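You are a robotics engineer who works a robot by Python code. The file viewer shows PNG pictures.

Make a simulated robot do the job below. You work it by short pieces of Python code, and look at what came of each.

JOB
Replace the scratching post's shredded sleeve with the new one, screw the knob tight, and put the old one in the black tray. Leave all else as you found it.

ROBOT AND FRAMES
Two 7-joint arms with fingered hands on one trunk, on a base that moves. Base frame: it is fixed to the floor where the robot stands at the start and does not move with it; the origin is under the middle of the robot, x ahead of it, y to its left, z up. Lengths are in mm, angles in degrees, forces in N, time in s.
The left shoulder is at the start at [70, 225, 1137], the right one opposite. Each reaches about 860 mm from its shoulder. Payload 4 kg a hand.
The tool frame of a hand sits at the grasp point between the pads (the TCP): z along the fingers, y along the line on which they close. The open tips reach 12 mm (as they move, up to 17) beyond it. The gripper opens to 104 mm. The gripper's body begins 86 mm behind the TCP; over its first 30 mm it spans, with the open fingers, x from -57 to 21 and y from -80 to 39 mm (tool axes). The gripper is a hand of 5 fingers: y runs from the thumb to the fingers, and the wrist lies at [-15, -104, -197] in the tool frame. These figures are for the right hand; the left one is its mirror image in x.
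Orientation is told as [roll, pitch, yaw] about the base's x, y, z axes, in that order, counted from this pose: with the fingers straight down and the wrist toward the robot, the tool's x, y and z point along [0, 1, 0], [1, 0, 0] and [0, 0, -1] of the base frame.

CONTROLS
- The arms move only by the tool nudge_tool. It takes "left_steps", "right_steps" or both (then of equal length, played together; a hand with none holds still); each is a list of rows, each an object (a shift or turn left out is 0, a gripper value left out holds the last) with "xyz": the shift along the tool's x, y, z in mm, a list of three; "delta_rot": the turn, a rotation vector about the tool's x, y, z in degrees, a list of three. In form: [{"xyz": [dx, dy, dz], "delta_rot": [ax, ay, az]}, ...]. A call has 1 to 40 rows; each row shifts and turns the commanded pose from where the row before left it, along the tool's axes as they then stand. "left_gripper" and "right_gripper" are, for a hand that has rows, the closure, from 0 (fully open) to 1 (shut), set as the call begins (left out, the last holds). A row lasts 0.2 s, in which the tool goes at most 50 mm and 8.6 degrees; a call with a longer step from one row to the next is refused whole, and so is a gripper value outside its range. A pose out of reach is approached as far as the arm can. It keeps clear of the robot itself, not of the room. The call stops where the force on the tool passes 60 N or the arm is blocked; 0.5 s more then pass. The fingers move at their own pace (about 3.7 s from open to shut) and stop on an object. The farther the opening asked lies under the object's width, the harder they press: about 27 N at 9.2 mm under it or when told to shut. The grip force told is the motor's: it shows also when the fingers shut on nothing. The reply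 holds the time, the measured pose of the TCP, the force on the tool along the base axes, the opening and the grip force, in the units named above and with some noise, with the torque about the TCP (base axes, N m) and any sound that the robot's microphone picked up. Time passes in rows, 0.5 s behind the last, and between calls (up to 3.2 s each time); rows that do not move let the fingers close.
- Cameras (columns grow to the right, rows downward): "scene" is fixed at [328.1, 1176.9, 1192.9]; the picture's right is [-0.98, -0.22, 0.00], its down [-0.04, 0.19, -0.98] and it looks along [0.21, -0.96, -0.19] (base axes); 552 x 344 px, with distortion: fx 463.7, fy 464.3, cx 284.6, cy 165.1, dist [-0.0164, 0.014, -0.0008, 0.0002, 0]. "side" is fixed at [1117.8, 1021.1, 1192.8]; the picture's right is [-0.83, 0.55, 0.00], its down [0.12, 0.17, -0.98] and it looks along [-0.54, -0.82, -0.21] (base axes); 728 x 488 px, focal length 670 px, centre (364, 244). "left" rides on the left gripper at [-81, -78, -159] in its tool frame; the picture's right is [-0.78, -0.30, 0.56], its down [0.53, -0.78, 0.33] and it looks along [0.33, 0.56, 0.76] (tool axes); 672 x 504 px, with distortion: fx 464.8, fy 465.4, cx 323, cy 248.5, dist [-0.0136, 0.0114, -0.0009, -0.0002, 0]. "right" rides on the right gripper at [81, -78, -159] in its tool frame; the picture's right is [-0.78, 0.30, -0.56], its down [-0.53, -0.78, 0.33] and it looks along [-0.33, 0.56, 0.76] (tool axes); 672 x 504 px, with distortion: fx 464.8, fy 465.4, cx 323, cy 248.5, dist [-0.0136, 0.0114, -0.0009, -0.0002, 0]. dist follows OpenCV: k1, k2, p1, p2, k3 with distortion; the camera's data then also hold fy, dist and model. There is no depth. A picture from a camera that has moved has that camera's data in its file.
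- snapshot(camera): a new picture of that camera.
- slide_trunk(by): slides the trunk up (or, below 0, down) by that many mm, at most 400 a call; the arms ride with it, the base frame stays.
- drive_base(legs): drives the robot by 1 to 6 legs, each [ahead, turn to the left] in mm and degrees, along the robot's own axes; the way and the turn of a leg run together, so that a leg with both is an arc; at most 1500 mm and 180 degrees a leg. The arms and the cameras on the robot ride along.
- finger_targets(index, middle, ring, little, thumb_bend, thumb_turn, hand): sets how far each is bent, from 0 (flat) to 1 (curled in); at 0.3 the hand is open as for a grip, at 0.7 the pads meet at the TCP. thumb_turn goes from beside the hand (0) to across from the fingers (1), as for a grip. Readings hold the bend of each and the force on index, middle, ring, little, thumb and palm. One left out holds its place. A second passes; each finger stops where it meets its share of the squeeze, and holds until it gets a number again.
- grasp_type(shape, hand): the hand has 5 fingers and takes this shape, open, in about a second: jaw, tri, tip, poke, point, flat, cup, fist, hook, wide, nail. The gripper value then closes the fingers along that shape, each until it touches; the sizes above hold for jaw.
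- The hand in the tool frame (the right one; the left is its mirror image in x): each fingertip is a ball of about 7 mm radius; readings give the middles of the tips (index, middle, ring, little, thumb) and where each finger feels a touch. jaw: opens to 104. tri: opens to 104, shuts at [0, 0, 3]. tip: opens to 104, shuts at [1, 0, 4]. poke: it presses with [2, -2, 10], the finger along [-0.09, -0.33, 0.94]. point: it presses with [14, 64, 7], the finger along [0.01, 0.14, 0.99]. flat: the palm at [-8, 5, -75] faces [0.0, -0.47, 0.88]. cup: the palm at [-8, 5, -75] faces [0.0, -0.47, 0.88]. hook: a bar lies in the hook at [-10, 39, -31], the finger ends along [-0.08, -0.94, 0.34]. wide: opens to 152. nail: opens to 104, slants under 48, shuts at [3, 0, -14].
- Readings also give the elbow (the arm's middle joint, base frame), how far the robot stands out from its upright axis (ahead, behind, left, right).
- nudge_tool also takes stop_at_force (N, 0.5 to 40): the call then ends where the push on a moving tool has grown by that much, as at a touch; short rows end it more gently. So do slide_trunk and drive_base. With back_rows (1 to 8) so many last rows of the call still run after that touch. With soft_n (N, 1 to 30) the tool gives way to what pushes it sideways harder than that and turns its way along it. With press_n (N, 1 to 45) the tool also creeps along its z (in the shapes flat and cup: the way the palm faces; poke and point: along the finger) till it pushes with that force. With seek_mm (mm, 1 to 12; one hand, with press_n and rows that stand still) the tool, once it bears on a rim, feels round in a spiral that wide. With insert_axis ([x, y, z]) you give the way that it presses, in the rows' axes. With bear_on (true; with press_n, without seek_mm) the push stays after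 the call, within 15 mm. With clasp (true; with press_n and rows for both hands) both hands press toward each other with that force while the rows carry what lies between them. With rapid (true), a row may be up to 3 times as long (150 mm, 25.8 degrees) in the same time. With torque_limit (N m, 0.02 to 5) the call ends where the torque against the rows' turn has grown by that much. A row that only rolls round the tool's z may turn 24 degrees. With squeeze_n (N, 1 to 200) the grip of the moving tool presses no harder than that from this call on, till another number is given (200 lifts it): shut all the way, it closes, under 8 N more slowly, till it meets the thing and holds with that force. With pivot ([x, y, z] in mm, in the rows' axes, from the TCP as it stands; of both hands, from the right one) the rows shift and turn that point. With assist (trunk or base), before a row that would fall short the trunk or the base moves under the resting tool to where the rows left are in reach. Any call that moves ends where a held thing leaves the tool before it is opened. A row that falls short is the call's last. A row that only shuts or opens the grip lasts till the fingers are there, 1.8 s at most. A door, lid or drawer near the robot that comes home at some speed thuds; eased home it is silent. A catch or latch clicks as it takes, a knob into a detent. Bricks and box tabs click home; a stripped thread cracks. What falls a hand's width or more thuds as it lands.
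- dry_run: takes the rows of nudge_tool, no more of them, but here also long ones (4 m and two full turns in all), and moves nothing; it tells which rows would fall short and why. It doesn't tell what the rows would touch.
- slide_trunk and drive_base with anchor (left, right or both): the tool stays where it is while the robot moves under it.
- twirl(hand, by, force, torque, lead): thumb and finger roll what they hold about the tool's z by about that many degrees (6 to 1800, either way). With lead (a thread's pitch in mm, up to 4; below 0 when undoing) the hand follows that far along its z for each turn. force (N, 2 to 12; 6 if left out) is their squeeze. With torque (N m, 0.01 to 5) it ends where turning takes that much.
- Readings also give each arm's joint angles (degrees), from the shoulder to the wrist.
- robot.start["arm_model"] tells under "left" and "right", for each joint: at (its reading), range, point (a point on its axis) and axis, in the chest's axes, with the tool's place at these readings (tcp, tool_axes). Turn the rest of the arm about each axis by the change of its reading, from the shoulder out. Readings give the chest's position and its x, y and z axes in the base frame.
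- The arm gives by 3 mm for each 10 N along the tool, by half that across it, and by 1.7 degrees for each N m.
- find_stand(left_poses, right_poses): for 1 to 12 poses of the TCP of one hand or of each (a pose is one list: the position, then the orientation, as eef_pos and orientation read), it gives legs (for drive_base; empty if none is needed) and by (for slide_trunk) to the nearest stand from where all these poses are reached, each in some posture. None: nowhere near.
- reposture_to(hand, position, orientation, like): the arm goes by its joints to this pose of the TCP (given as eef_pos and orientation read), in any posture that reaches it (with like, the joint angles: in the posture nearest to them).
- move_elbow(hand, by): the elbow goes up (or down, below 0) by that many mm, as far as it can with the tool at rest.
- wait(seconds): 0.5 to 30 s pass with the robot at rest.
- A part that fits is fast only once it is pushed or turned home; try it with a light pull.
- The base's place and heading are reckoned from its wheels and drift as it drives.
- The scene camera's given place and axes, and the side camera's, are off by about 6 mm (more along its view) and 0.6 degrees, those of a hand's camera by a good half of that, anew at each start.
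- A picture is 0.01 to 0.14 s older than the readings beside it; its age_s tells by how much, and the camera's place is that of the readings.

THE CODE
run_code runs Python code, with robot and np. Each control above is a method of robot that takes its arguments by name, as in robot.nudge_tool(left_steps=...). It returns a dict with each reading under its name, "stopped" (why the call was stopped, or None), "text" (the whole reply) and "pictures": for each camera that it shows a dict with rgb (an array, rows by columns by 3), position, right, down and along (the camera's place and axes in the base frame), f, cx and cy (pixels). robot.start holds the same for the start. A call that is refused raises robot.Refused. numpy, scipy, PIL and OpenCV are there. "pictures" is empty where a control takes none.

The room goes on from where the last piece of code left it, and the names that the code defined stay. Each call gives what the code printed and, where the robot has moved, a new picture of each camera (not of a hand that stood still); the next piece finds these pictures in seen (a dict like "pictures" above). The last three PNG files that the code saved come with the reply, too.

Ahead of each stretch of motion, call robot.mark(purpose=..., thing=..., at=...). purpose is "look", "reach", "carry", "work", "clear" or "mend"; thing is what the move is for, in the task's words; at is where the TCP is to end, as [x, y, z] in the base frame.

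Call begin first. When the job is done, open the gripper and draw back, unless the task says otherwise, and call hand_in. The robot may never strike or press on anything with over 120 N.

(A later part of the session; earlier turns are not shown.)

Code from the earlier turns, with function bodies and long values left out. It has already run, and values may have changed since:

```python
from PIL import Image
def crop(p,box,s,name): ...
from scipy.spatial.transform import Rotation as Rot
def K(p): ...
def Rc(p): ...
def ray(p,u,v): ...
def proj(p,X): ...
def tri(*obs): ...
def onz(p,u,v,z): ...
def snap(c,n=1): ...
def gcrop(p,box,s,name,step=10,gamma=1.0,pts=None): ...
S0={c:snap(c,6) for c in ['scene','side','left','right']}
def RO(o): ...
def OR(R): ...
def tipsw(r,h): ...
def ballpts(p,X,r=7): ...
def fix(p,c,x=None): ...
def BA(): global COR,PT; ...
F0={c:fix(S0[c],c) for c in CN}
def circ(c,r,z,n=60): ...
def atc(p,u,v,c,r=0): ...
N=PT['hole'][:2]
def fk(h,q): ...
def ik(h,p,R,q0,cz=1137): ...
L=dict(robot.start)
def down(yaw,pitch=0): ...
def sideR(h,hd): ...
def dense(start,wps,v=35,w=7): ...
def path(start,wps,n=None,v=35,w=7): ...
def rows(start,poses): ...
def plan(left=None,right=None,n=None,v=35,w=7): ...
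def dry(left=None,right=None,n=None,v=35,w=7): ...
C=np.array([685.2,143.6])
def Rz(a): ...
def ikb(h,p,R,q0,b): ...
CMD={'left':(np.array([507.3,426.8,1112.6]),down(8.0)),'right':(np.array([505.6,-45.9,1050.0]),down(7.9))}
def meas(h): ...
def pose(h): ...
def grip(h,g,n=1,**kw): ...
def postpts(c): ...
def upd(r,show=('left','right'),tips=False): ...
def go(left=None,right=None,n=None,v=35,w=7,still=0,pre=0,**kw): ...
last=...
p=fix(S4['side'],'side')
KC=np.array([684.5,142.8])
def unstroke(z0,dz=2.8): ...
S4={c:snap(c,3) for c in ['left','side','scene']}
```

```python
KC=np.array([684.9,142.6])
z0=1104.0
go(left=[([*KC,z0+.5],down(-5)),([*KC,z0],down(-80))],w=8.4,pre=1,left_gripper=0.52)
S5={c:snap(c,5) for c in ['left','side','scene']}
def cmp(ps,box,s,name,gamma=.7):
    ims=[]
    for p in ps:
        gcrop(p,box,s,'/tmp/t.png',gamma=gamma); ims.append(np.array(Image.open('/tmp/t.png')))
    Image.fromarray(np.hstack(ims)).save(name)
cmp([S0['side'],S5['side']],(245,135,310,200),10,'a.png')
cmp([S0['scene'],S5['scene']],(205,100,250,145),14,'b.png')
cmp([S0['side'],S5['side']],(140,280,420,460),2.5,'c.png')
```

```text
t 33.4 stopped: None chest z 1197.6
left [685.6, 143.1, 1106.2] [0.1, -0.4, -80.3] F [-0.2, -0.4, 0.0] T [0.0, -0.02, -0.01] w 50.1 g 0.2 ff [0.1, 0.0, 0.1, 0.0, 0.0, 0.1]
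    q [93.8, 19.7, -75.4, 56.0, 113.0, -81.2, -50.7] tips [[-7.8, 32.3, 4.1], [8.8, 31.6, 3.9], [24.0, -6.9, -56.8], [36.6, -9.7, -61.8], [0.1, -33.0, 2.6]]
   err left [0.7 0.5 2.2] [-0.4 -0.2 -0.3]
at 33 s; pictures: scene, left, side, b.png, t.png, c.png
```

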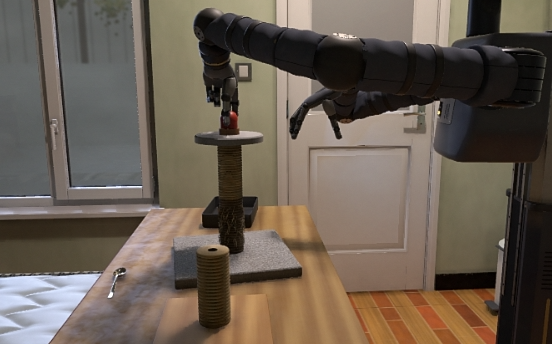

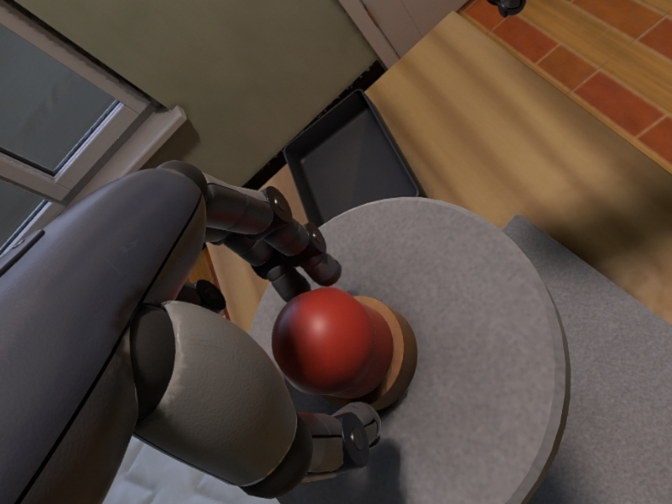

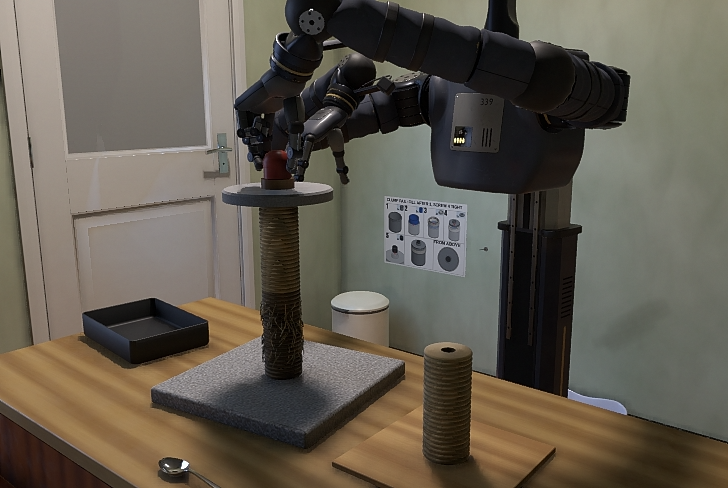

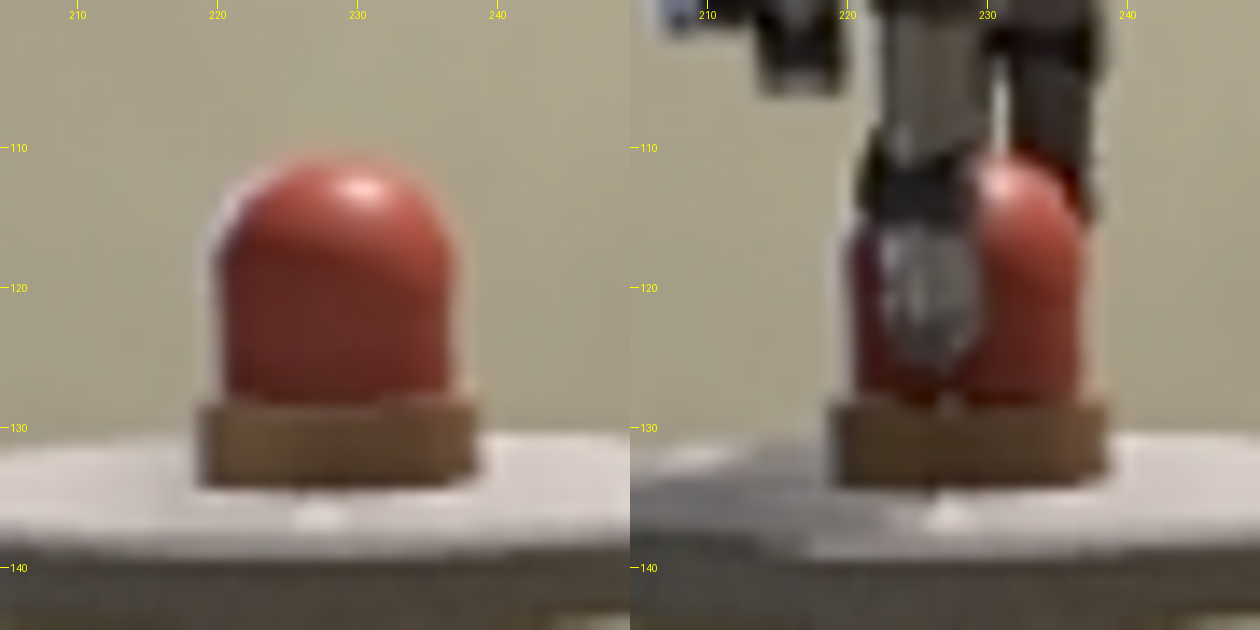

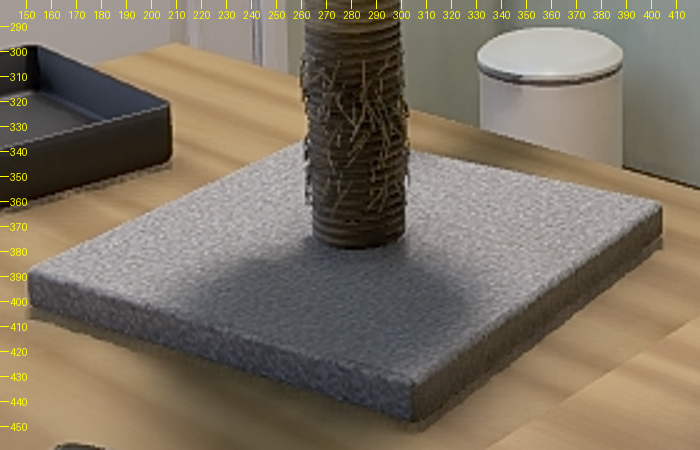

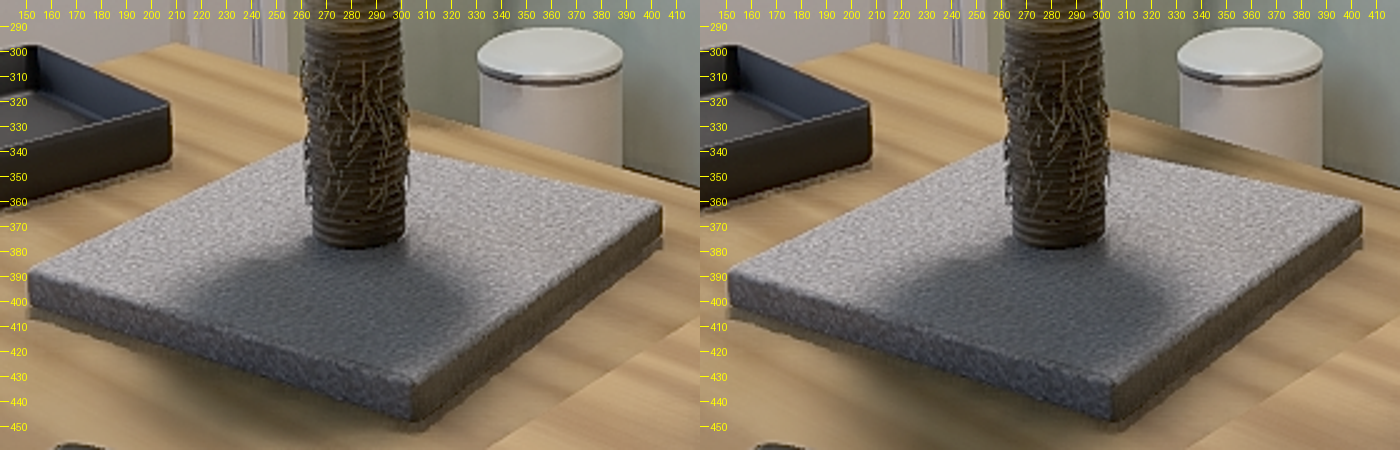

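View /workdir/runs/start0/a.png

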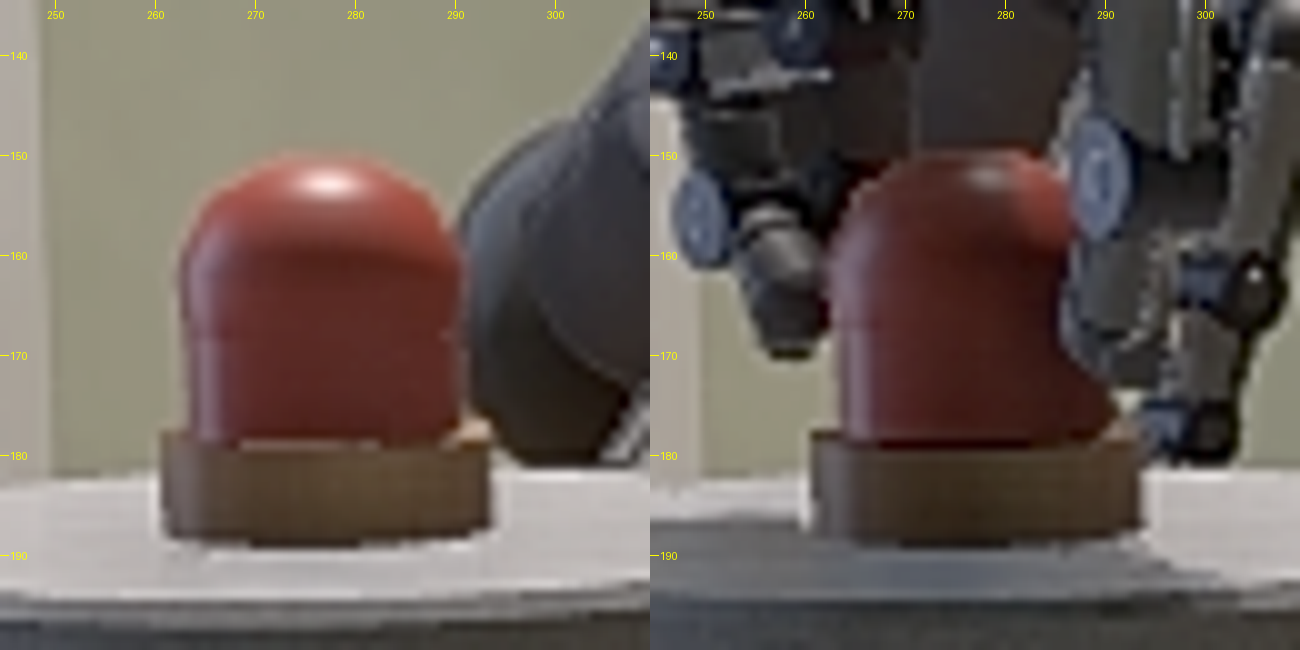

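```python
def cmp(ps,box,s,name,gamma=.7):
    import io
    ims=[]
    for p in ps:
        gcrop(p,box,s,'/tmp/t.bmp',gamma=gamma); ims.append(np.array(Image.open('/tmp/t.bmp')))
    Image.fromarray(np.hstack(ims)).save(name)
turned=300
r=go(left=[([*KC,z0+1.5],down(-5)),([*KC,z0+3],down(70))],w=8.4,pre=2,still=3,left_gripper=0.79); turned+=150
if r['left_mean force'][2]<-1.3 and np.hypot(*r['left_mean force'][:2])<7:
    r=unstroke(1103.0,3); turned+=150
print(turned)
S4={c:snap(c,3) for c in ['left','side','scene']}
cmp([S0['side'],S4['side']],(245,135,310,200),10,'a.png')
```

```text
t 39.1 stopped: None chest z 1196.8
   left_mean force [2.63, -1.88, -3.48]
   left_touch [[-7.3, 17.9, 3.9], [6.1, 18.0, 3.7], None, None, [-1.2, -21.3, 2.2]]
left [684.1, 142.8, 1105.3] [0.0, 0.0, 69.9] F [2.0, -1.7, -3.2] T [0.0, 0.01, -0.02] w 28.2 g 18.7 ff [10.8, 9.2, 0.0, 0.0, 19.3, 0.1]
    q [108.0, 2.4, -100.6, 61.8, 77.1, -107.4, 114.5] tips [[-8.7, 22.0, 4.7], [9.4, 22.1, 4.0], [24.9, -5.4, -63.9], [37.3, -6.4, -70.7], [-1.4, -25.0, 3.1]]
   err left [-0.8  0.2 -1.7] [ 0.   0.  -0.1]
t 45.5 stopped: None chest z 1194.9
left [682.9, 141.9, 1105.1] [0.0, -0.2, -79.9] F [-0.6, 0.6, 0.0] T [-0.02, 0.01, 0.02] w 49.7 g 0.0 ff [0.0, 0.1, 0.1, 0.1, 0.0, 0.0]
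    q [94.3, 19.8, -76.3, 56.3, 113.5, -80.8, -50.1] tips [[-9.1, 31.6, 3.8], [8.6, 31.8, 4.6], [25.2, -6.4, -56.1], [37.0, -8.6, -62.4], [0.1, -33.3, 3.4]]
   err left [-2.  -0.7  2.1] [-0.2 -0.   0.1]
t 51.0 stopped: None chest z 1195.5
   left_mean force [1.74, -1.9, -4.83]
   left_touch [[-6.5, 18.4, 3.0], [5.2, 19.1, 3.7], None, None, [0.4, -20.3, 2.2]]
left [687.2, 141.4, 1104.5] [-0.1, 0.1, 69.9] F [1.4, -1.8, -4.2] T [0.0, -0.01, -0.06] w 29.0 g 21.0 ff [9.4, 11.6, 0.0, 0.0, 20.0, 0.0]
    q [108.3, 2.1, -101.2, 61.6, 77.7, -107.0, 114.5] tips [[-10.2, 22.3, 4.5], [8.5, 22.3, 3.8], [25.1, -5.5, -65.6], [36.4, -4.0, -71.2], [0.0, -24.0, 3.0]]
   err left [ 2.3 -1.2 -1.5] [-0.1 -0.1 -0.1]
600
at 51 s; pictures: scene, left, side, a.png
```

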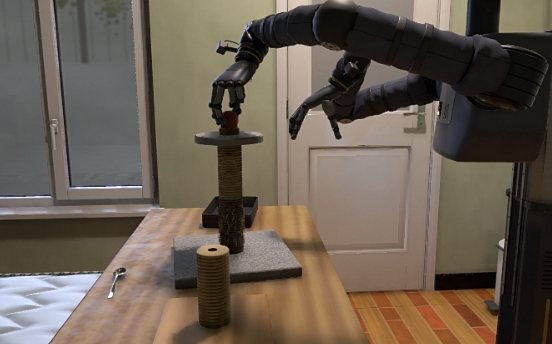

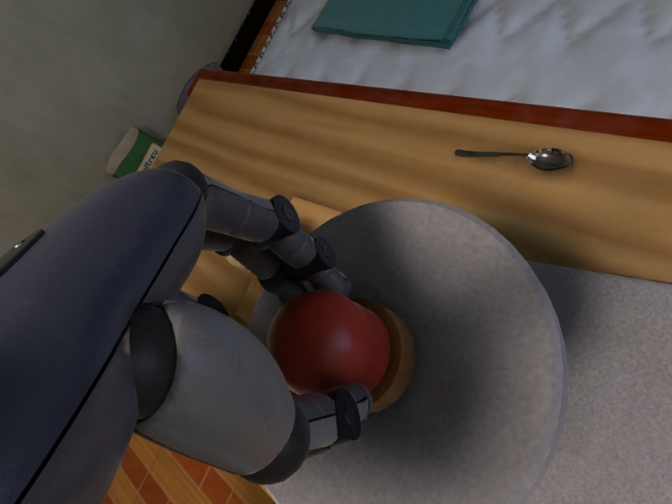

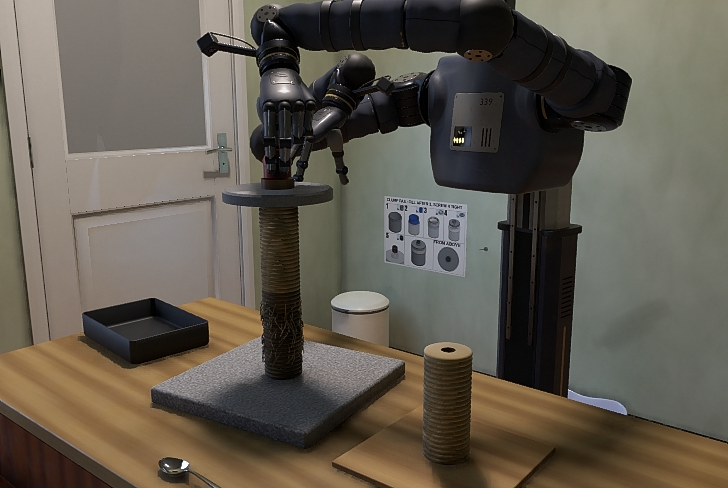

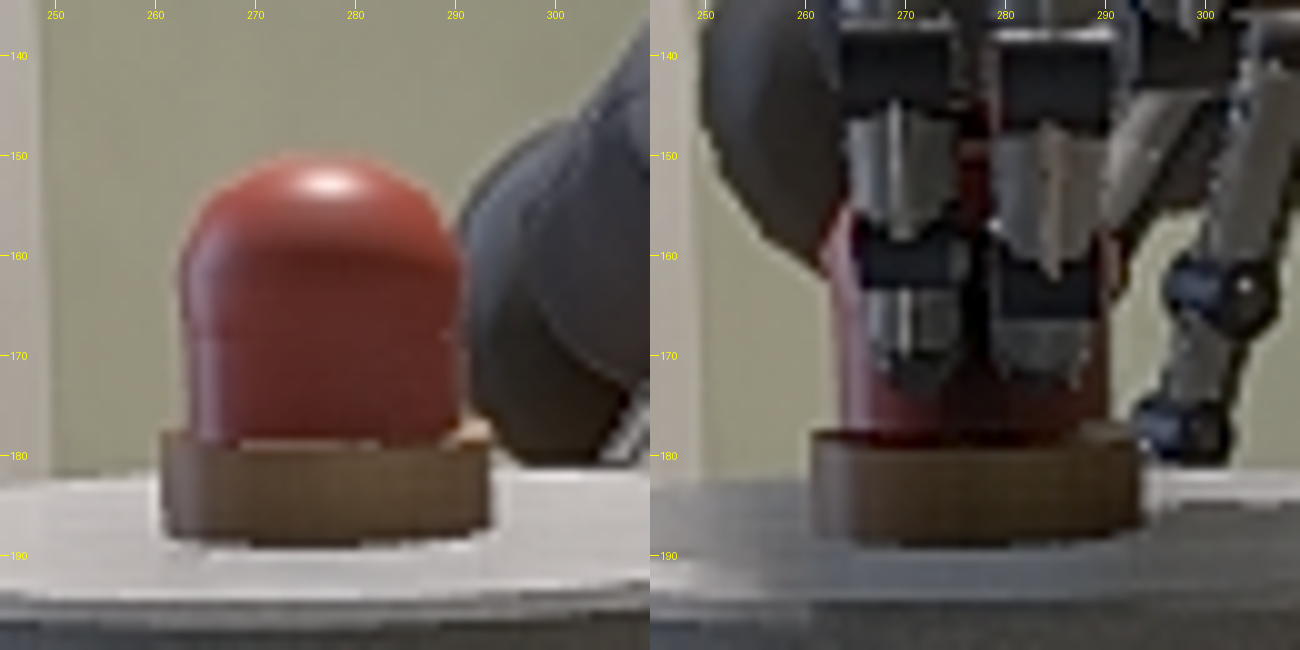

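```python
KC=np.array([685.1,142.4])
for i in range(3):
    r=unstroke(1101.2+turned/360*1.25,3); turned+=150
    if not(r['left_mean force'][2]<-1.3 and np.hypot(*r['left_mean force'][:2])<7): break
print(turned)
S4={c:snap(c,3) for c in ['left','side','scene']}
cmp([S0['side'],S4['side']],(245,135,310,200),10,'a.png')
```

```text
t 57.4 stopped: None chest z 1198.1
left [683.6, 141.6, 1106.0] [-0.1, -0.3, -80.0] F [0.6, -1.3, 0.1] T [-0.02, -0.03, 0.04] w 50.1 g 0.0 ff [0.0, 0.0, 0.0, 0.0, 0.0, 0.1]
    q [93.9, 19.9, -76.2, 56.5, 113.4, -80.6, -50.2] tips [[-8.8, 31.7, 3.9], [7.8, 31.8, 4.5], [25.6, -6.6, -54.5], [35.8, -9.5, -62.2], [-0.1, -33.2, 3.5]]
   err left [-1.5 -0.8  2.7] [-0.3  0.  -0. ]
t 62.9 stopped: None chest z 1197.3
   left_mean force [2.72, -3.71, -3.03]
   left_touch [[-6.4, 18.0, 2.8], [7.1, 18.6, 3.9], None, None, [0.7, -20.1, 1.4]]
left [687.6, 141.7, 1107.0] [-0.1, -0.2, 69.9] F [2.7, -3.9, -3.5] T [0.02, 0.0, -0.02] w 29.4 g 21.4 ff [9.8, 10.4, 0.0, 0.0, 20.3, 0.1]
    q [108.5, 2.1, -101.7, 61.6, 78.0, -106.7, 114.7] tips [[-8.9, 20.6, 4.3], [8.2, 23.4, 3.7], [24.9, -4.4, -66.6], [36.9, -6.3, -71.1], [-0.7, -25.8, 2.6]]
   err left [ 2.5 -0.7  0.7] [ 0.2 -0.2 -0.1]
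t 68.8 stopped: None chest z 1197.3
left [684.4, 143.9, 1106.0] [0.1, -0.4, -80.4] F [-0.6, 0.1, -0.1] T [-0.04, -0.02, 0.02] w 49.6 g 0.1 ff [0.0, 0.0, 0.0, 0.0, 0.0, 0.0]
    q [94.1, 19.8, -76.1, 56.0, 113.6, -81.0, -50.7] tips [[-8.0, 32.0, 4.0], [9.0, 32.2, 4.0], [25.2, -6.9, -57.2], [37.4, -8.9, -62.2], [0.0, -32.5, 3.2]]
   err left [-0.7  1.5  2.2] [-0.4 -0.2 -0.4]
t 74.3 stopped: None chest z 1197.6
   left_mean force [0.45, -3.81, -5.14]
   left_touch [[-7.4, 18.6, 3.4], [6.9, 18.7, 3.6], None, None, [-1.2, -20.8, 1.5]]
left [685.8, 141.1, 1106.8] [0.2, 0.2, 69.9] F [-0.3, -3.5, -5.8] T [-0.01, -0.04, -0.03] w 28.7 g 21.3 ff [9.4, 10.5, 0.0, 0.0, 21.0, 0.0]
    q [108.7, 2.0, -101.9, 61.3, 78.7, -106.7, 114.2] tips [[-9.9, 22.4, 4.0], [7.8, 23.0, 3.7], [25.1, -4.8, -65.9], [37.1, -6.6, -70.8], [0.1, -24.0, 2.8]]
   err left [ 0.7 -1.3 -0. ] [-0.1  0.3 -0.1]
t 80.7 stopped: None chest z 1197.2
left [684.8, 143.6, 1108.8] [0.0, -0.3, -80.0] F [-0.4, -0.6, 0.0] T [0.03, 0.02, -0.03] w 50.4 g 0.1 ff [0.0, 0.0, 0.1, 0.0, 0.0, 0.1]
    q [94.5, 19.7, -76.4, 55.7, 113.9, -81.1, -50.5] tips [[-8.8, 32.7, 4.2], [8.8, 31.7, 3.7], [23.7, -6.8, -56.1], [35.6, -7.5, -62.4], [0.0, -33.2, 3.3]]
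   err left [-0.3  1.2  4.5] [-0.3 -0.1  0. ]
t 86.4 stopped: None chest z 1198.2
   left_mean force [0.62, -4.13, -5.2]
   left_touch [[-7.4, 18.8, 2.9], [8.4, 19.3, 4.0], None, None, [0.6, -20.1, 2.1]]
left [686.9, 142.0, 1109.3] [-0.1, 0.2, 69.9] F [1.2, -4.6, -5.3] T [0.03, -0.02, -0.03] w 29.3 g 22.7 ff [10.4, 9.6, 0.0, 0.0, 22.6, 0.0]
    q [109.1, 2.1, -102.2, 61.3, 79.0, -106.5, 114.3] tips [[-8.2, 23.2, 4.2], [9.9, 23.9, 3.7], [25.2, -4.3, -66.7], [36.7, -5.8, -71.4], [0.2, -24.2, 2.3]]
   err left [ 1.8 -0.4  2. ] [-0.2 -0.  -0.1]
1050
at 86 s; pictures: scene, left, side, a.png
```

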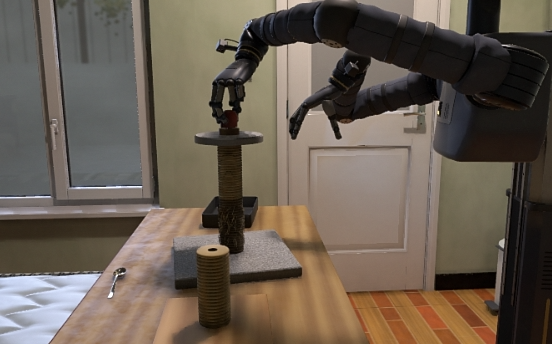

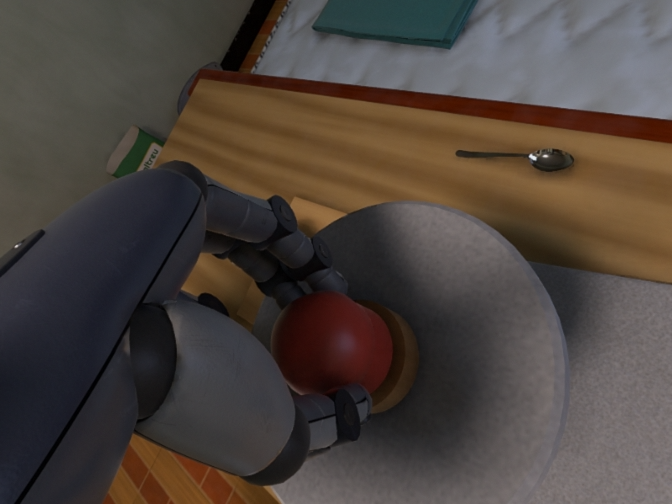

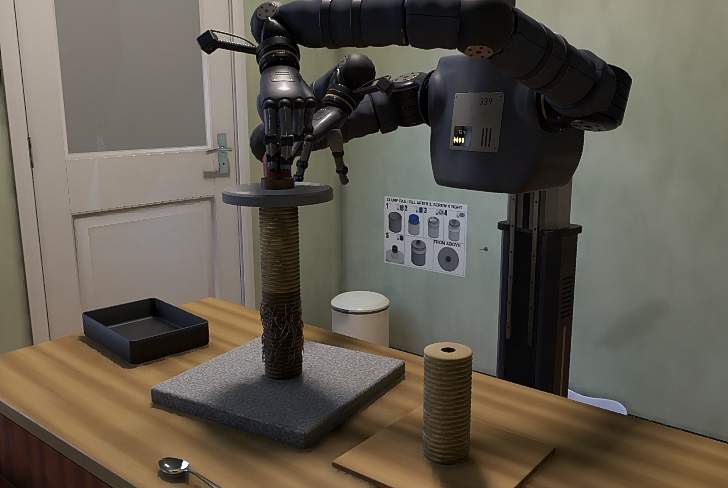

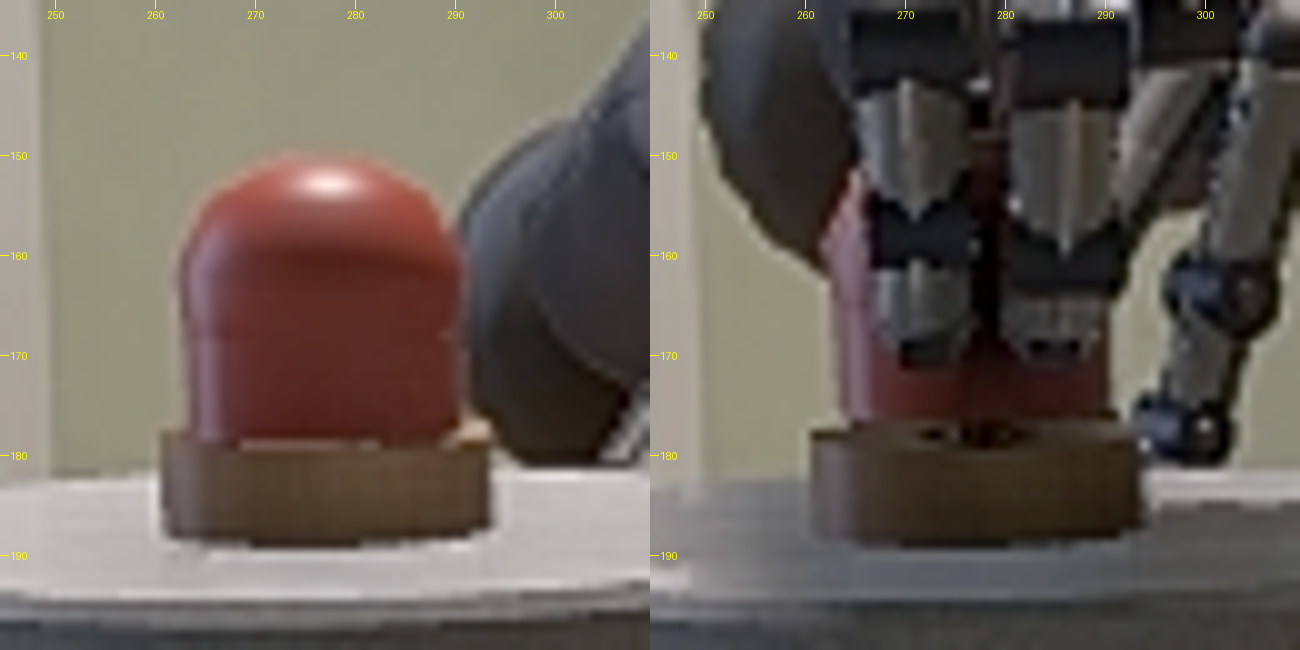

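```python
CMD['left']=(CMD['left'][0]+[0,0.6,2.2],CMD['left'][1])
KC=np.array([685.1,142.4])
for i in range(3):
    r=unstroke(1101.2+turned/360*1.25,2.6); turned+=150
    if not(r['left_mean force'][2]<-1.3 and np.hypot(*r['left_mean force'][:2])<7): break
print(turned)
S4={c:snap(c,3) for c in ['left','side','scene']}
cmp([S0['side'],S4['side']],(245,135,310,200),10,'a.png')
```

```text
t 92.7 stopped: None chest z 1197.5
left [683.5, 141.5, 1107.3] [0.1, -0.4, -80.1] F [-0.1, -0.4, -0.2] T [-0.01, -0.03, 0.03] w 49.8 g 0.0 ff [0.0, 0.0, 0.1, 0.1, 0.0, 0.0]
    q [94.1, 19.7, -76.0, 56.0, 113.4, -80.9, -50.4] tips [[-8.4, 31.6, 3.8], [8.6, 32.3, 4.3], [25.3, -6.4, -55.2], [36.2, -8.1, -61.2], [-0.5, -32.5, 2.6]]
   err left [-1.6 -0.9  2.5] [-0.4 -0.2 -0.1]
t 98.4 stopped: None chest z 1198.5
   left_mean force [1.71, -0.07, -0.01]
   left_touch [[-7.2, 19.0, 2.9], [7.4, 18.4, 3.4], None, None, [1.4, -18.8, 2.2]]
left [685.2, 141.2, 1106.7] [0.0, -0.1, 70.0] F [3.2, 0.1, 0.0] T [-0.01, -0.07, -0.01] w 29.0 g 21.1 ff [10.7, 10.0, 0.0, 0.0, 18.7, 0.0]
    q [109.0, 1.7, -102.7, 61.3, 79.1, -106.3, 114.6] tips [[-8.6, 21.8, 3.9], [9.2, 22.9, 3.3], [25.3, -4.4, -66.3], [36.8, -5.4, -69.5], [-0.2, -24.5, 3.2]]
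   err left [ 0.1 -1.2 -0.7] [ 0.1 -0.  -0. ]
1200
at 98 s; pictures: scene, side, a.png
```

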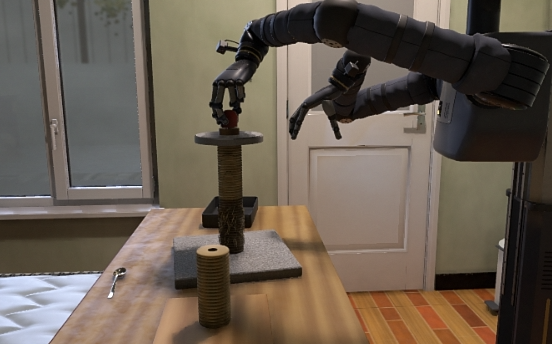

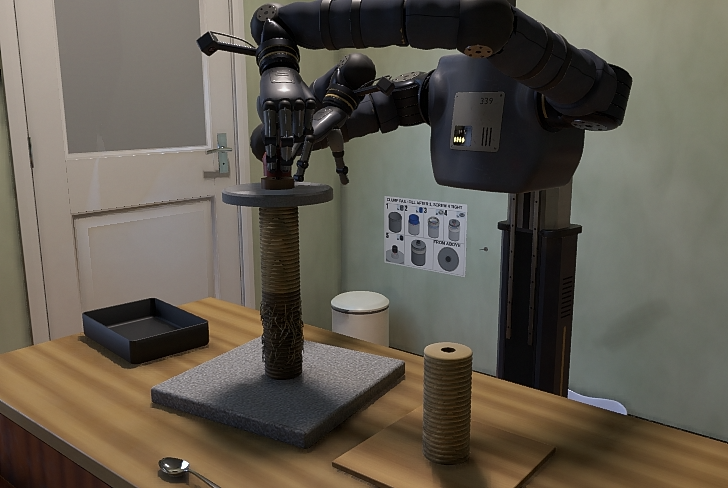

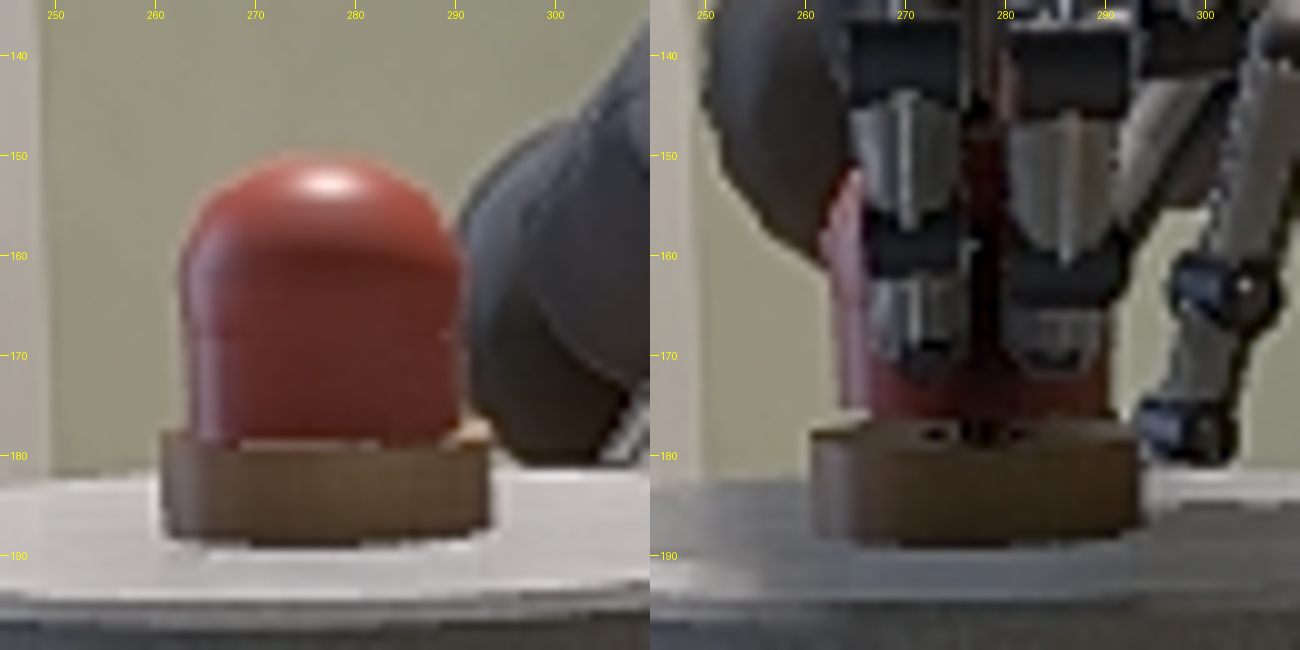

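```python
p0=CMD['left'][0].copy()
r=go(left=[(p0+[0,0,6],None)],n=6,stop_at_force=3.5,still=2)
print(r['text'][:300])
```

```text
t 99.8 stopped: stopped in row 4 (left hand): the force on the tool changed by as much as was asked; the commanded pose now lies on the row's line, as far along as the tool got chest z 1198.5
   left_touch [[-6.4, 18.7, 3.0], [8.2, 19.4, 2.8], None, None, [0.8, -19.9, 2.0]]
   stopped in row 4 (left hand) the force on the tool changed by as much as was asked; the commanded pose now lies on the row's line, as far along as the tool got
left [685.4, 141.3, 1106.7] [-0.1, -0.1, 69.9] F [0.8, -0.5, -0.2] T [-0.03, 0.01, -0.02] w 29.0 g 21.0 ff [9.9, 9.8, 0.0, 0.0, 19.4, 0.0]
    q [108.9, 1.7, -102.5, 61.2, 78.9, -106.3, 114.5] tips [[-8.6, 21.8, 3.9], [10.0, 23.3, 4.0], [25.3, -4.4, -66.3], [36.8, -5.4, -69.5], [-0.2, -24.5, 3.2]]
clock: 99.8
left_eef_pos: [685.4, 141.3, 1106.7]
left_orientation: [-0.1, -0.1, 69.9]
left_contact_force: [0.8, -0.5, -0.2]
left_wrist_torque: [-0.03, 0.01, -0.02]
left_width: 29.0
left_gripper_force: 21.0
left_shape: tri
left_bend: [0.58, 0.58, 1.0, 1.0, 0.57, 1.0]
left_finger forces: [9.9, 9.8, 0.
at 100 s; pictures: scene, side
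```

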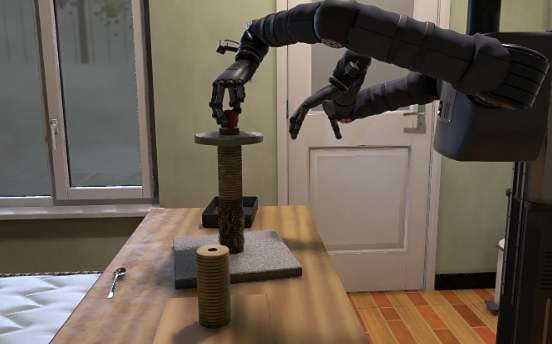

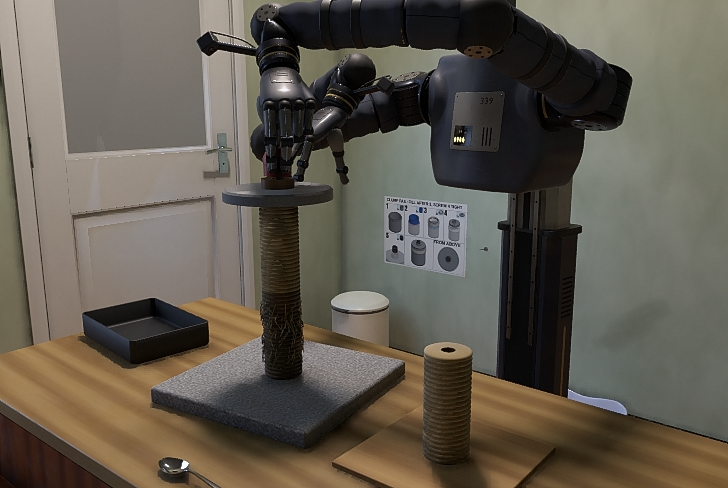

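```python
CMD['left']=(np.array([*KC,1107.2]),down(70))
for i in range(3):
    r=unstroke(1100.0+turned/360*1.25,4.0); turned+=150
    if not(r['left_mean force'][2]<-1.3 and np.hypot(*r['left_mean force'][:2])<7): break
print(turned)
S4={c:snap(c,3) for c in ['left','side','scene']}
cmp([S0['side'],S4['side']],(245,135,310,200),10,'a.png')
```

```text
t 105.2 stopped: None chest z 1199.9
left [684.1, 141.0, 1104.9] [0.2, -0.3, -80.0] F [0.3, -0.9, -0.6] T [-0.01, 0.05, -0.01] w 49.7 g 0.1 ff [0.0, 0.0, 0.1, 0.0, 0.0, 0.0]
    q [94.2, 19.7, -77.0, 56.3, 113.9, -80.2, -50.5] tips [[-8.9, 32.3, 4.3], [8.9, 31.9, 3.8], [24.4, -7.6, -55.1], [37.2, -8.2, -61.5], [0.2, -32.3, 2.6]]
   err left [-1.  -1.4  0.7] [-0.3 -0.2  0. ]
t 111.0 stopped: None chest z 1198.4
   left_mean force [1.01, 0.56, -6.21]
   left_touch [[-6.7, 18.2, 3.7], [7.8, 18.0, 3.8], None, None, [0.6, -19.6, 3.1]]
left [686.4, 142.5, 1105.8] [0.2, -0.1, 70.0] F [2.1, 0.5, -6.8] T [0.06, -0.01, -0.03] w 29.0 g 19.9 ff [9.1, 10.5, 0.0, 0.1, 17.6, 0.0]
    q [109.1, 1.8, -102.8, 61.4, 79.3, -106.2, 114.7] tips [[-8.9, 20.8, 4.2], [8.4, 22.3, 3.8], [24.8, -3.9, -65.9], [36.6, -6.3, -70.1], [-0.4, -24.8, 2.8]]
   err left [ 1.3  0.1 -2.4] [0.2 0.2 0. ]
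t 117.3 stopped: None chest z 1198.7
left [684.2, 142.5, 1105.7] [0.1, -0.4, -80.0] F [0.5, -0.3, 0.5] T [-0.03, 0.01, -0.01] w 50.6 g 0.0 ff [0.0, 0.0, 0.0, 0.1, 0.0, 0.1]
    q [93.9, 19.8, -76.3, 56.3, 113.4, -80.4, -50.4] tips [[-8.1, 32.3, 3.8], [8.9, 32.7, 3.2], [24.6, -6.9, -56.8], [36.5, -8.1, -61.5], [0.6, -32.9, 3.0]]
   err left [-0.9  0.1  1. ] [-0.4 -0.2  0. ]
t 123.0 stopped: None chest z 1196.8
   left_mean force [1.17, -0.38, -0.26]
   left_touch [[-7.3, 18.5, 4.0], [7.0, 18.8, 2.7], None, None, [0.0, -19.3, 3.3]]
left [685.1, 142.9, 1107.8] [-0.1, -0.3, 69.9] F [2.0, -0.9, -0.1] T [-0.03, -0.04, 0.02] w 29.2 g 21.3 ff [10.1, 9.1, 0.0, 0.0, 19.4, 0.1]
    q [110.1, 1.6, -104.1, 61.5, 80.6, -105.6, 114.9] tips [[-8.7, 21.8, 4.0], [9.3, 22.8, 4.1], [25.3, -3.6, -65.4], [36.7, -4.4, -69.6], [0.0, -23.9, 2.6]]
   err left [ 0.   0.5 -0.9] [ 0.2 -0.2 -0.1]
1500
at 123 s; pictures: scene, side, a.png
```

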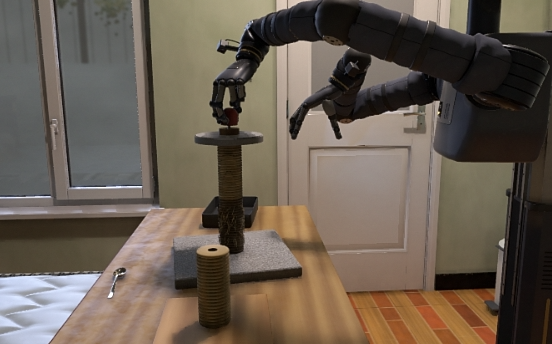

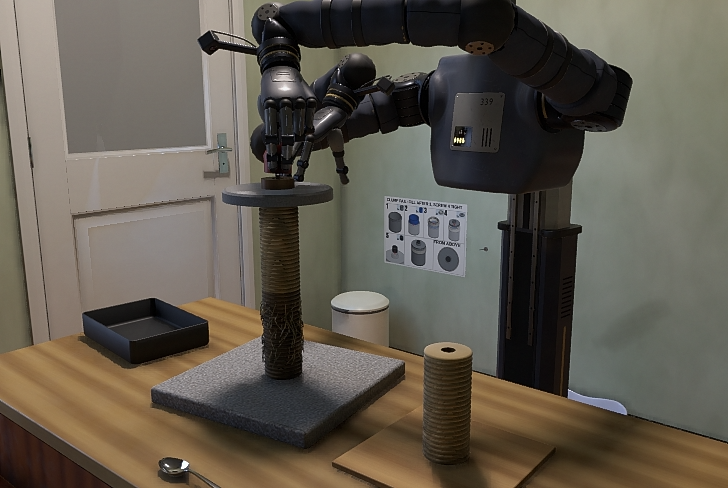

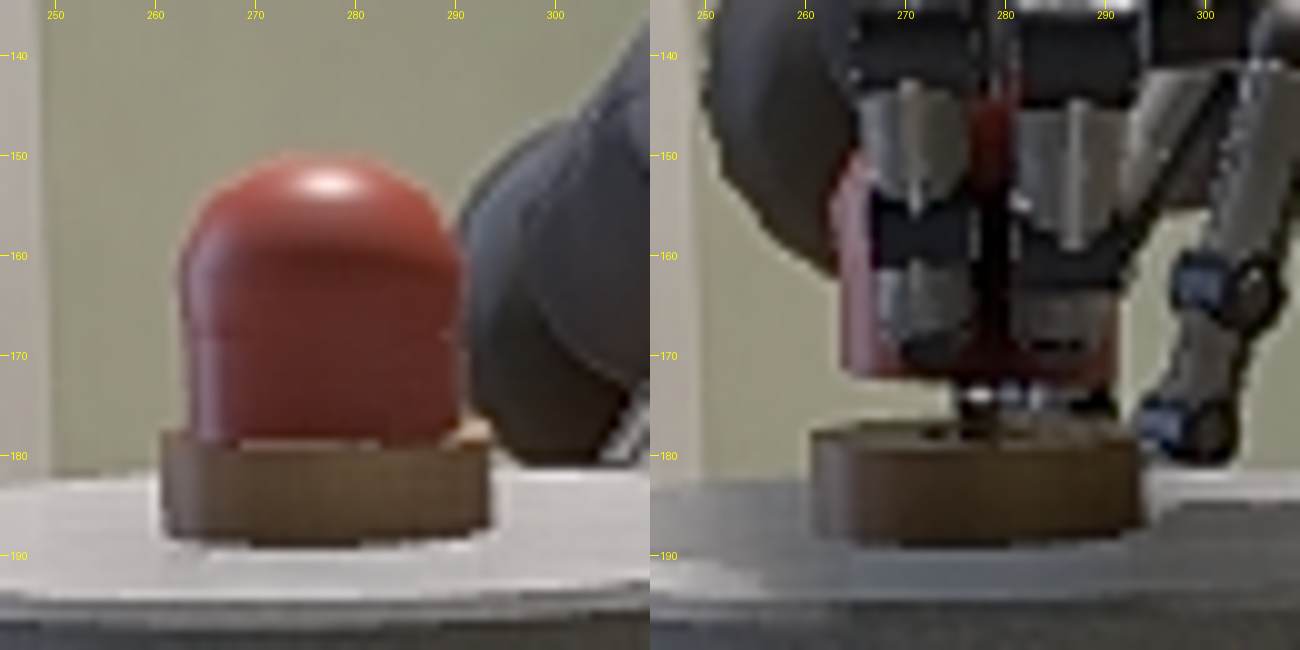

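```python
robot.mark(purpose='carry',thing='knob',at=[500,290,772])
r=go(left=[([*KC,1136],None)],n=4)
S6={c:snap(c,5) for c in ['left','side','scene']}
gcrop(S6['side'],(235,110,325,200),10,'a.png',gamma=.7)
gcrop(S6['scene'],(200,85,260,145),14,'b.png',gamma=.7)
```

```text
t 124.1 stopped: None chest z 1197.9
   left_touch [[-7.6, 17.7, 4.1], [6.6, 19.2, 3.8], None, None, [-0.5, -19.2, 2.5]]
left [685.3, 140.8, 1135.0] [0.0, -0.3, 69.8] F [0.4, -0.4, -1.1] T [0.01, -0.02, 0.0] w 29.4 g 22.6 ff [11.8, 11.6, 0.1, 0.0, 20.7, 0.0]
    q [112.0, 1.0, -102.8, 59.3, 81.0, -107.5, 112.3] tips [[-8.7, 21.8, 4.0], [9.3, 22.8, 4.1], [25.3, -3.6, -65.4], [36.7, -4.4, -69.6], [0.0, -23.9, 2.6]]
   err left [ 0.2 -1.6 -1. ] [ 0.3 -0.1 -0.2]
at 124 s; pictures: scene, left, side, a.png, b.png
```

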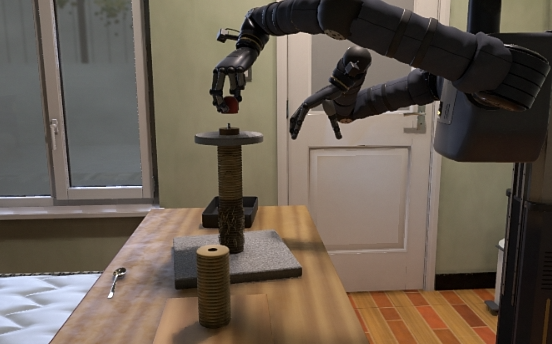

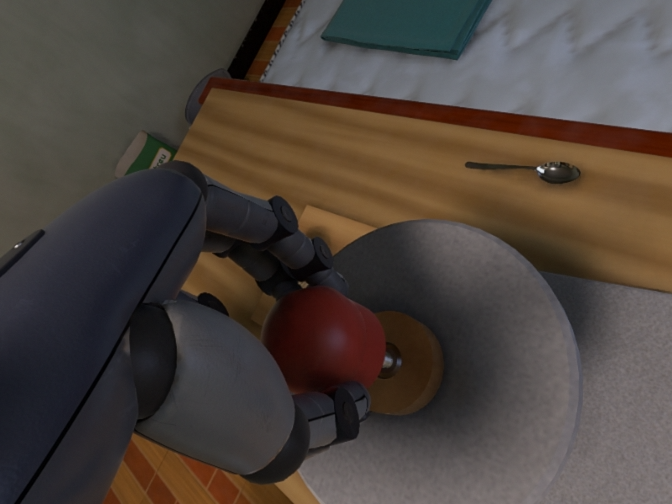

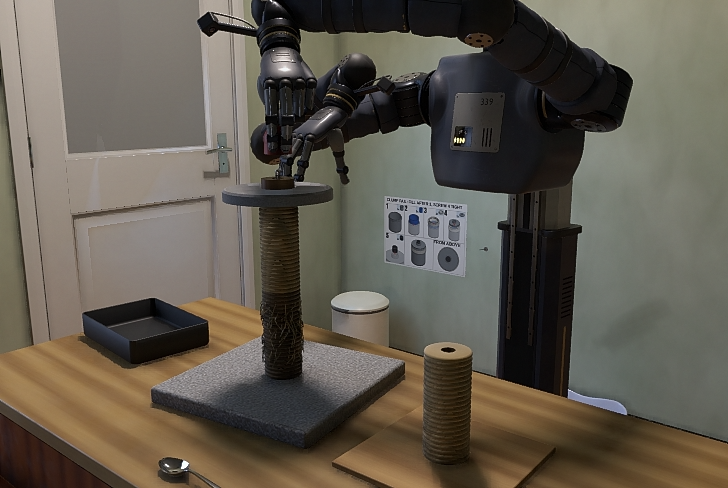

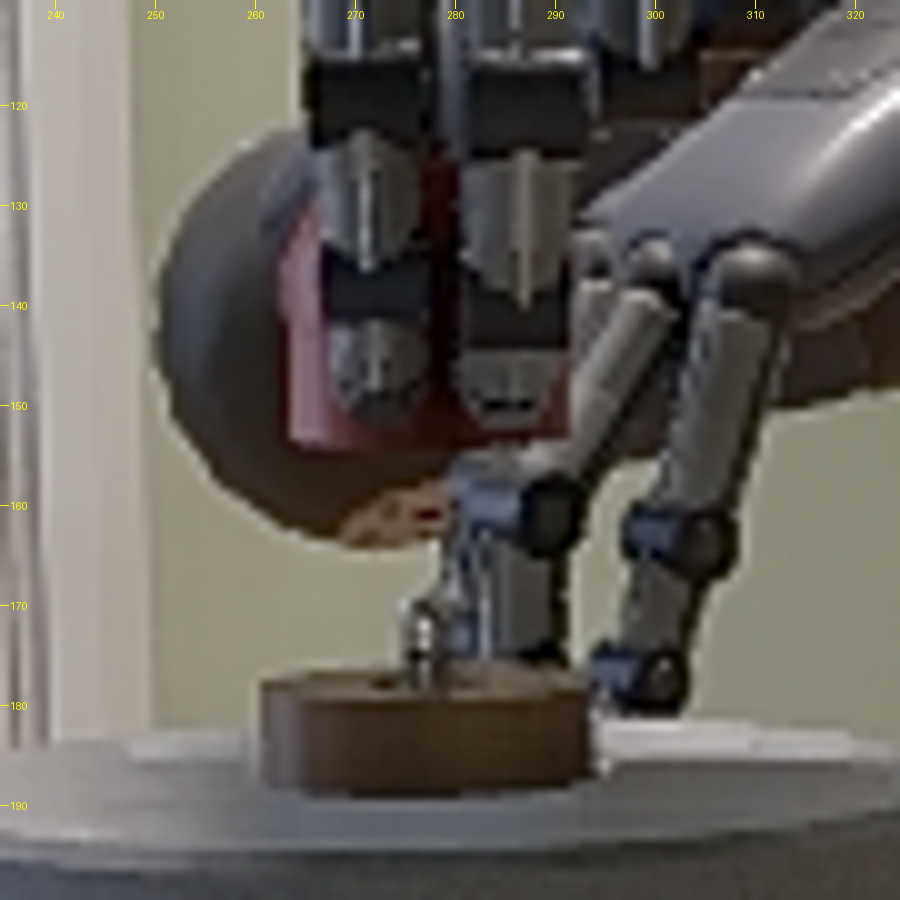

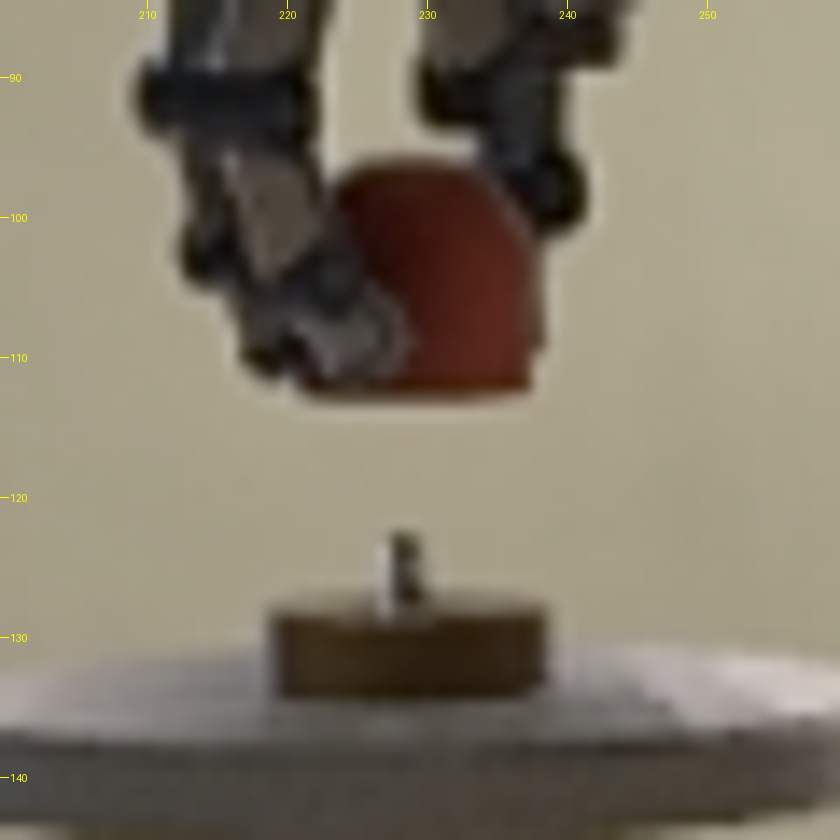

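```python
print(atc(F0['side'],277,169.5,C),atc(F0['side'],277,154.7,C,20),atc(F0['scene'],228.3,122.3,C))
HS=np.array([[0,-45,0,12],[0,-50,-35,14],[0,-52,-70,20],[0,-60,-105,26],[0,45,0,18],[-30,45,-8,22],[0,55,-35,22],[-35,50,-40,22],[0,20,-90,24],[-35,20,-90,24],[-15,-20,-115,40],[-15,-60,-150,42],[-15,-104,-197,50],[81,-78,-159,28],[60,-95,-185,25]],float)
def spheres(h,p,R):
    s=HS.copy()
    if h=='left': s[:,0]*=-1
    return s[:,:3]@R.T+p,s[:,3]
def cyld(X,c,r,z0,z1):
    dr=np.linalg.norm(X[:,:2]-c,axis=1)-r; dz=np.maximum(z0-X[:,2],X[:,2]-z1)
    return np.where((dr>0)&(dz>0),np.hypot(dr,dz),np.maximum(dr,dz))
def check(obs,left=None,right=None,n=None,v=35,w=7):
    W={h:a for h,a in (('left',left),('right',right)) if a}
    if n is None: n=max(len(path(pose(h),a,None,v,w)) for h,a in W.items())
    Pp={h:(path(pose(h),W[h],n,v,w) if h in W else [pose(h)]*n) for h in ('left','right')}
    hh=[]
    for i in range(n):
        a,ra=spheres('left',*Pp['left'][i]);b,rb=spheres('right',*Pp['right'][i])
        hh.append(int((np.linalg.norm(a[:,None]-b[None],axis=2)-ra[:,None]-rb[None]).min()))
    print('hands',hh)
    for h in W:
        for k,o in obs.items():
            d=[int((cyld(spheres(h,*x)[0],*o)-HS[:,3]).min()) for x in Pp[h]]
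            if min(d)<80: print(h,k,d)
KP=np.array([500,290.])
wl=[([590,230,1135],down(40)),([515,283,1020],down(15)),([*KP,782],down(5))]
wr=[([520,-35,1110],down(12)),([600,45,1150],down(24)),([685,143,1125],down(35))]
OB={'plat':(C,80,1055,1071),'post':(C,29,782,1097),'new':(N,29,764,902)}
check(OB,wl,wr); dry(wl,wr)
```

```text
(0.1, np.float64(1096.1)) (-0.5, np.float64(1118.9)) (1.1, np.float64(1096.3))
hands [148, 137, 111, 92, 83, 79, 62, 64, 83, 111, 136, 159, 173, 191, 211, 233, 250, 258]
left plat [46, 46, 46, 51, 59, 68, 73, 82, 87, 91, 98, 112, 121, 136, 153, 167, 180, 187]
left post [25, 31, 46, 67, 84, 101, 117, 128, 137, 142, 144, 147, 148, 149, 149, 149, 148, 148]
right plat [119, 119, 120, 116, 106, 95, 84, 74, 67, 62, 60, 59, 57, 54, 50, 44, 38, 36]
right post [169, 166, 162, 157, 146, 133, 116, 100, 84, 69, 54, 41, 33, 28, 24, 18, 14, 14]
18 rows: every row is in reach
left fingertips at the last pose, as now bent (base frame): [[522.0, 283.0, 778.0], [521.0, 301.0, 778.0], [493.0, 314.0, 847.0], [491.0, 326.0, 852.0], [476.0, 288.0, 779.0]]
right fingertips at the last pose, as now bent (base frame): [[729.0, 181.0, 1122.0], [740.0, 168.0, 1121.0], [750.0, 154.0, 1125.0], [757.0, 141.0, 1144.0], [637.0, 109.0, 1123.0]]
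at 124 s; pictures: scene, side
```

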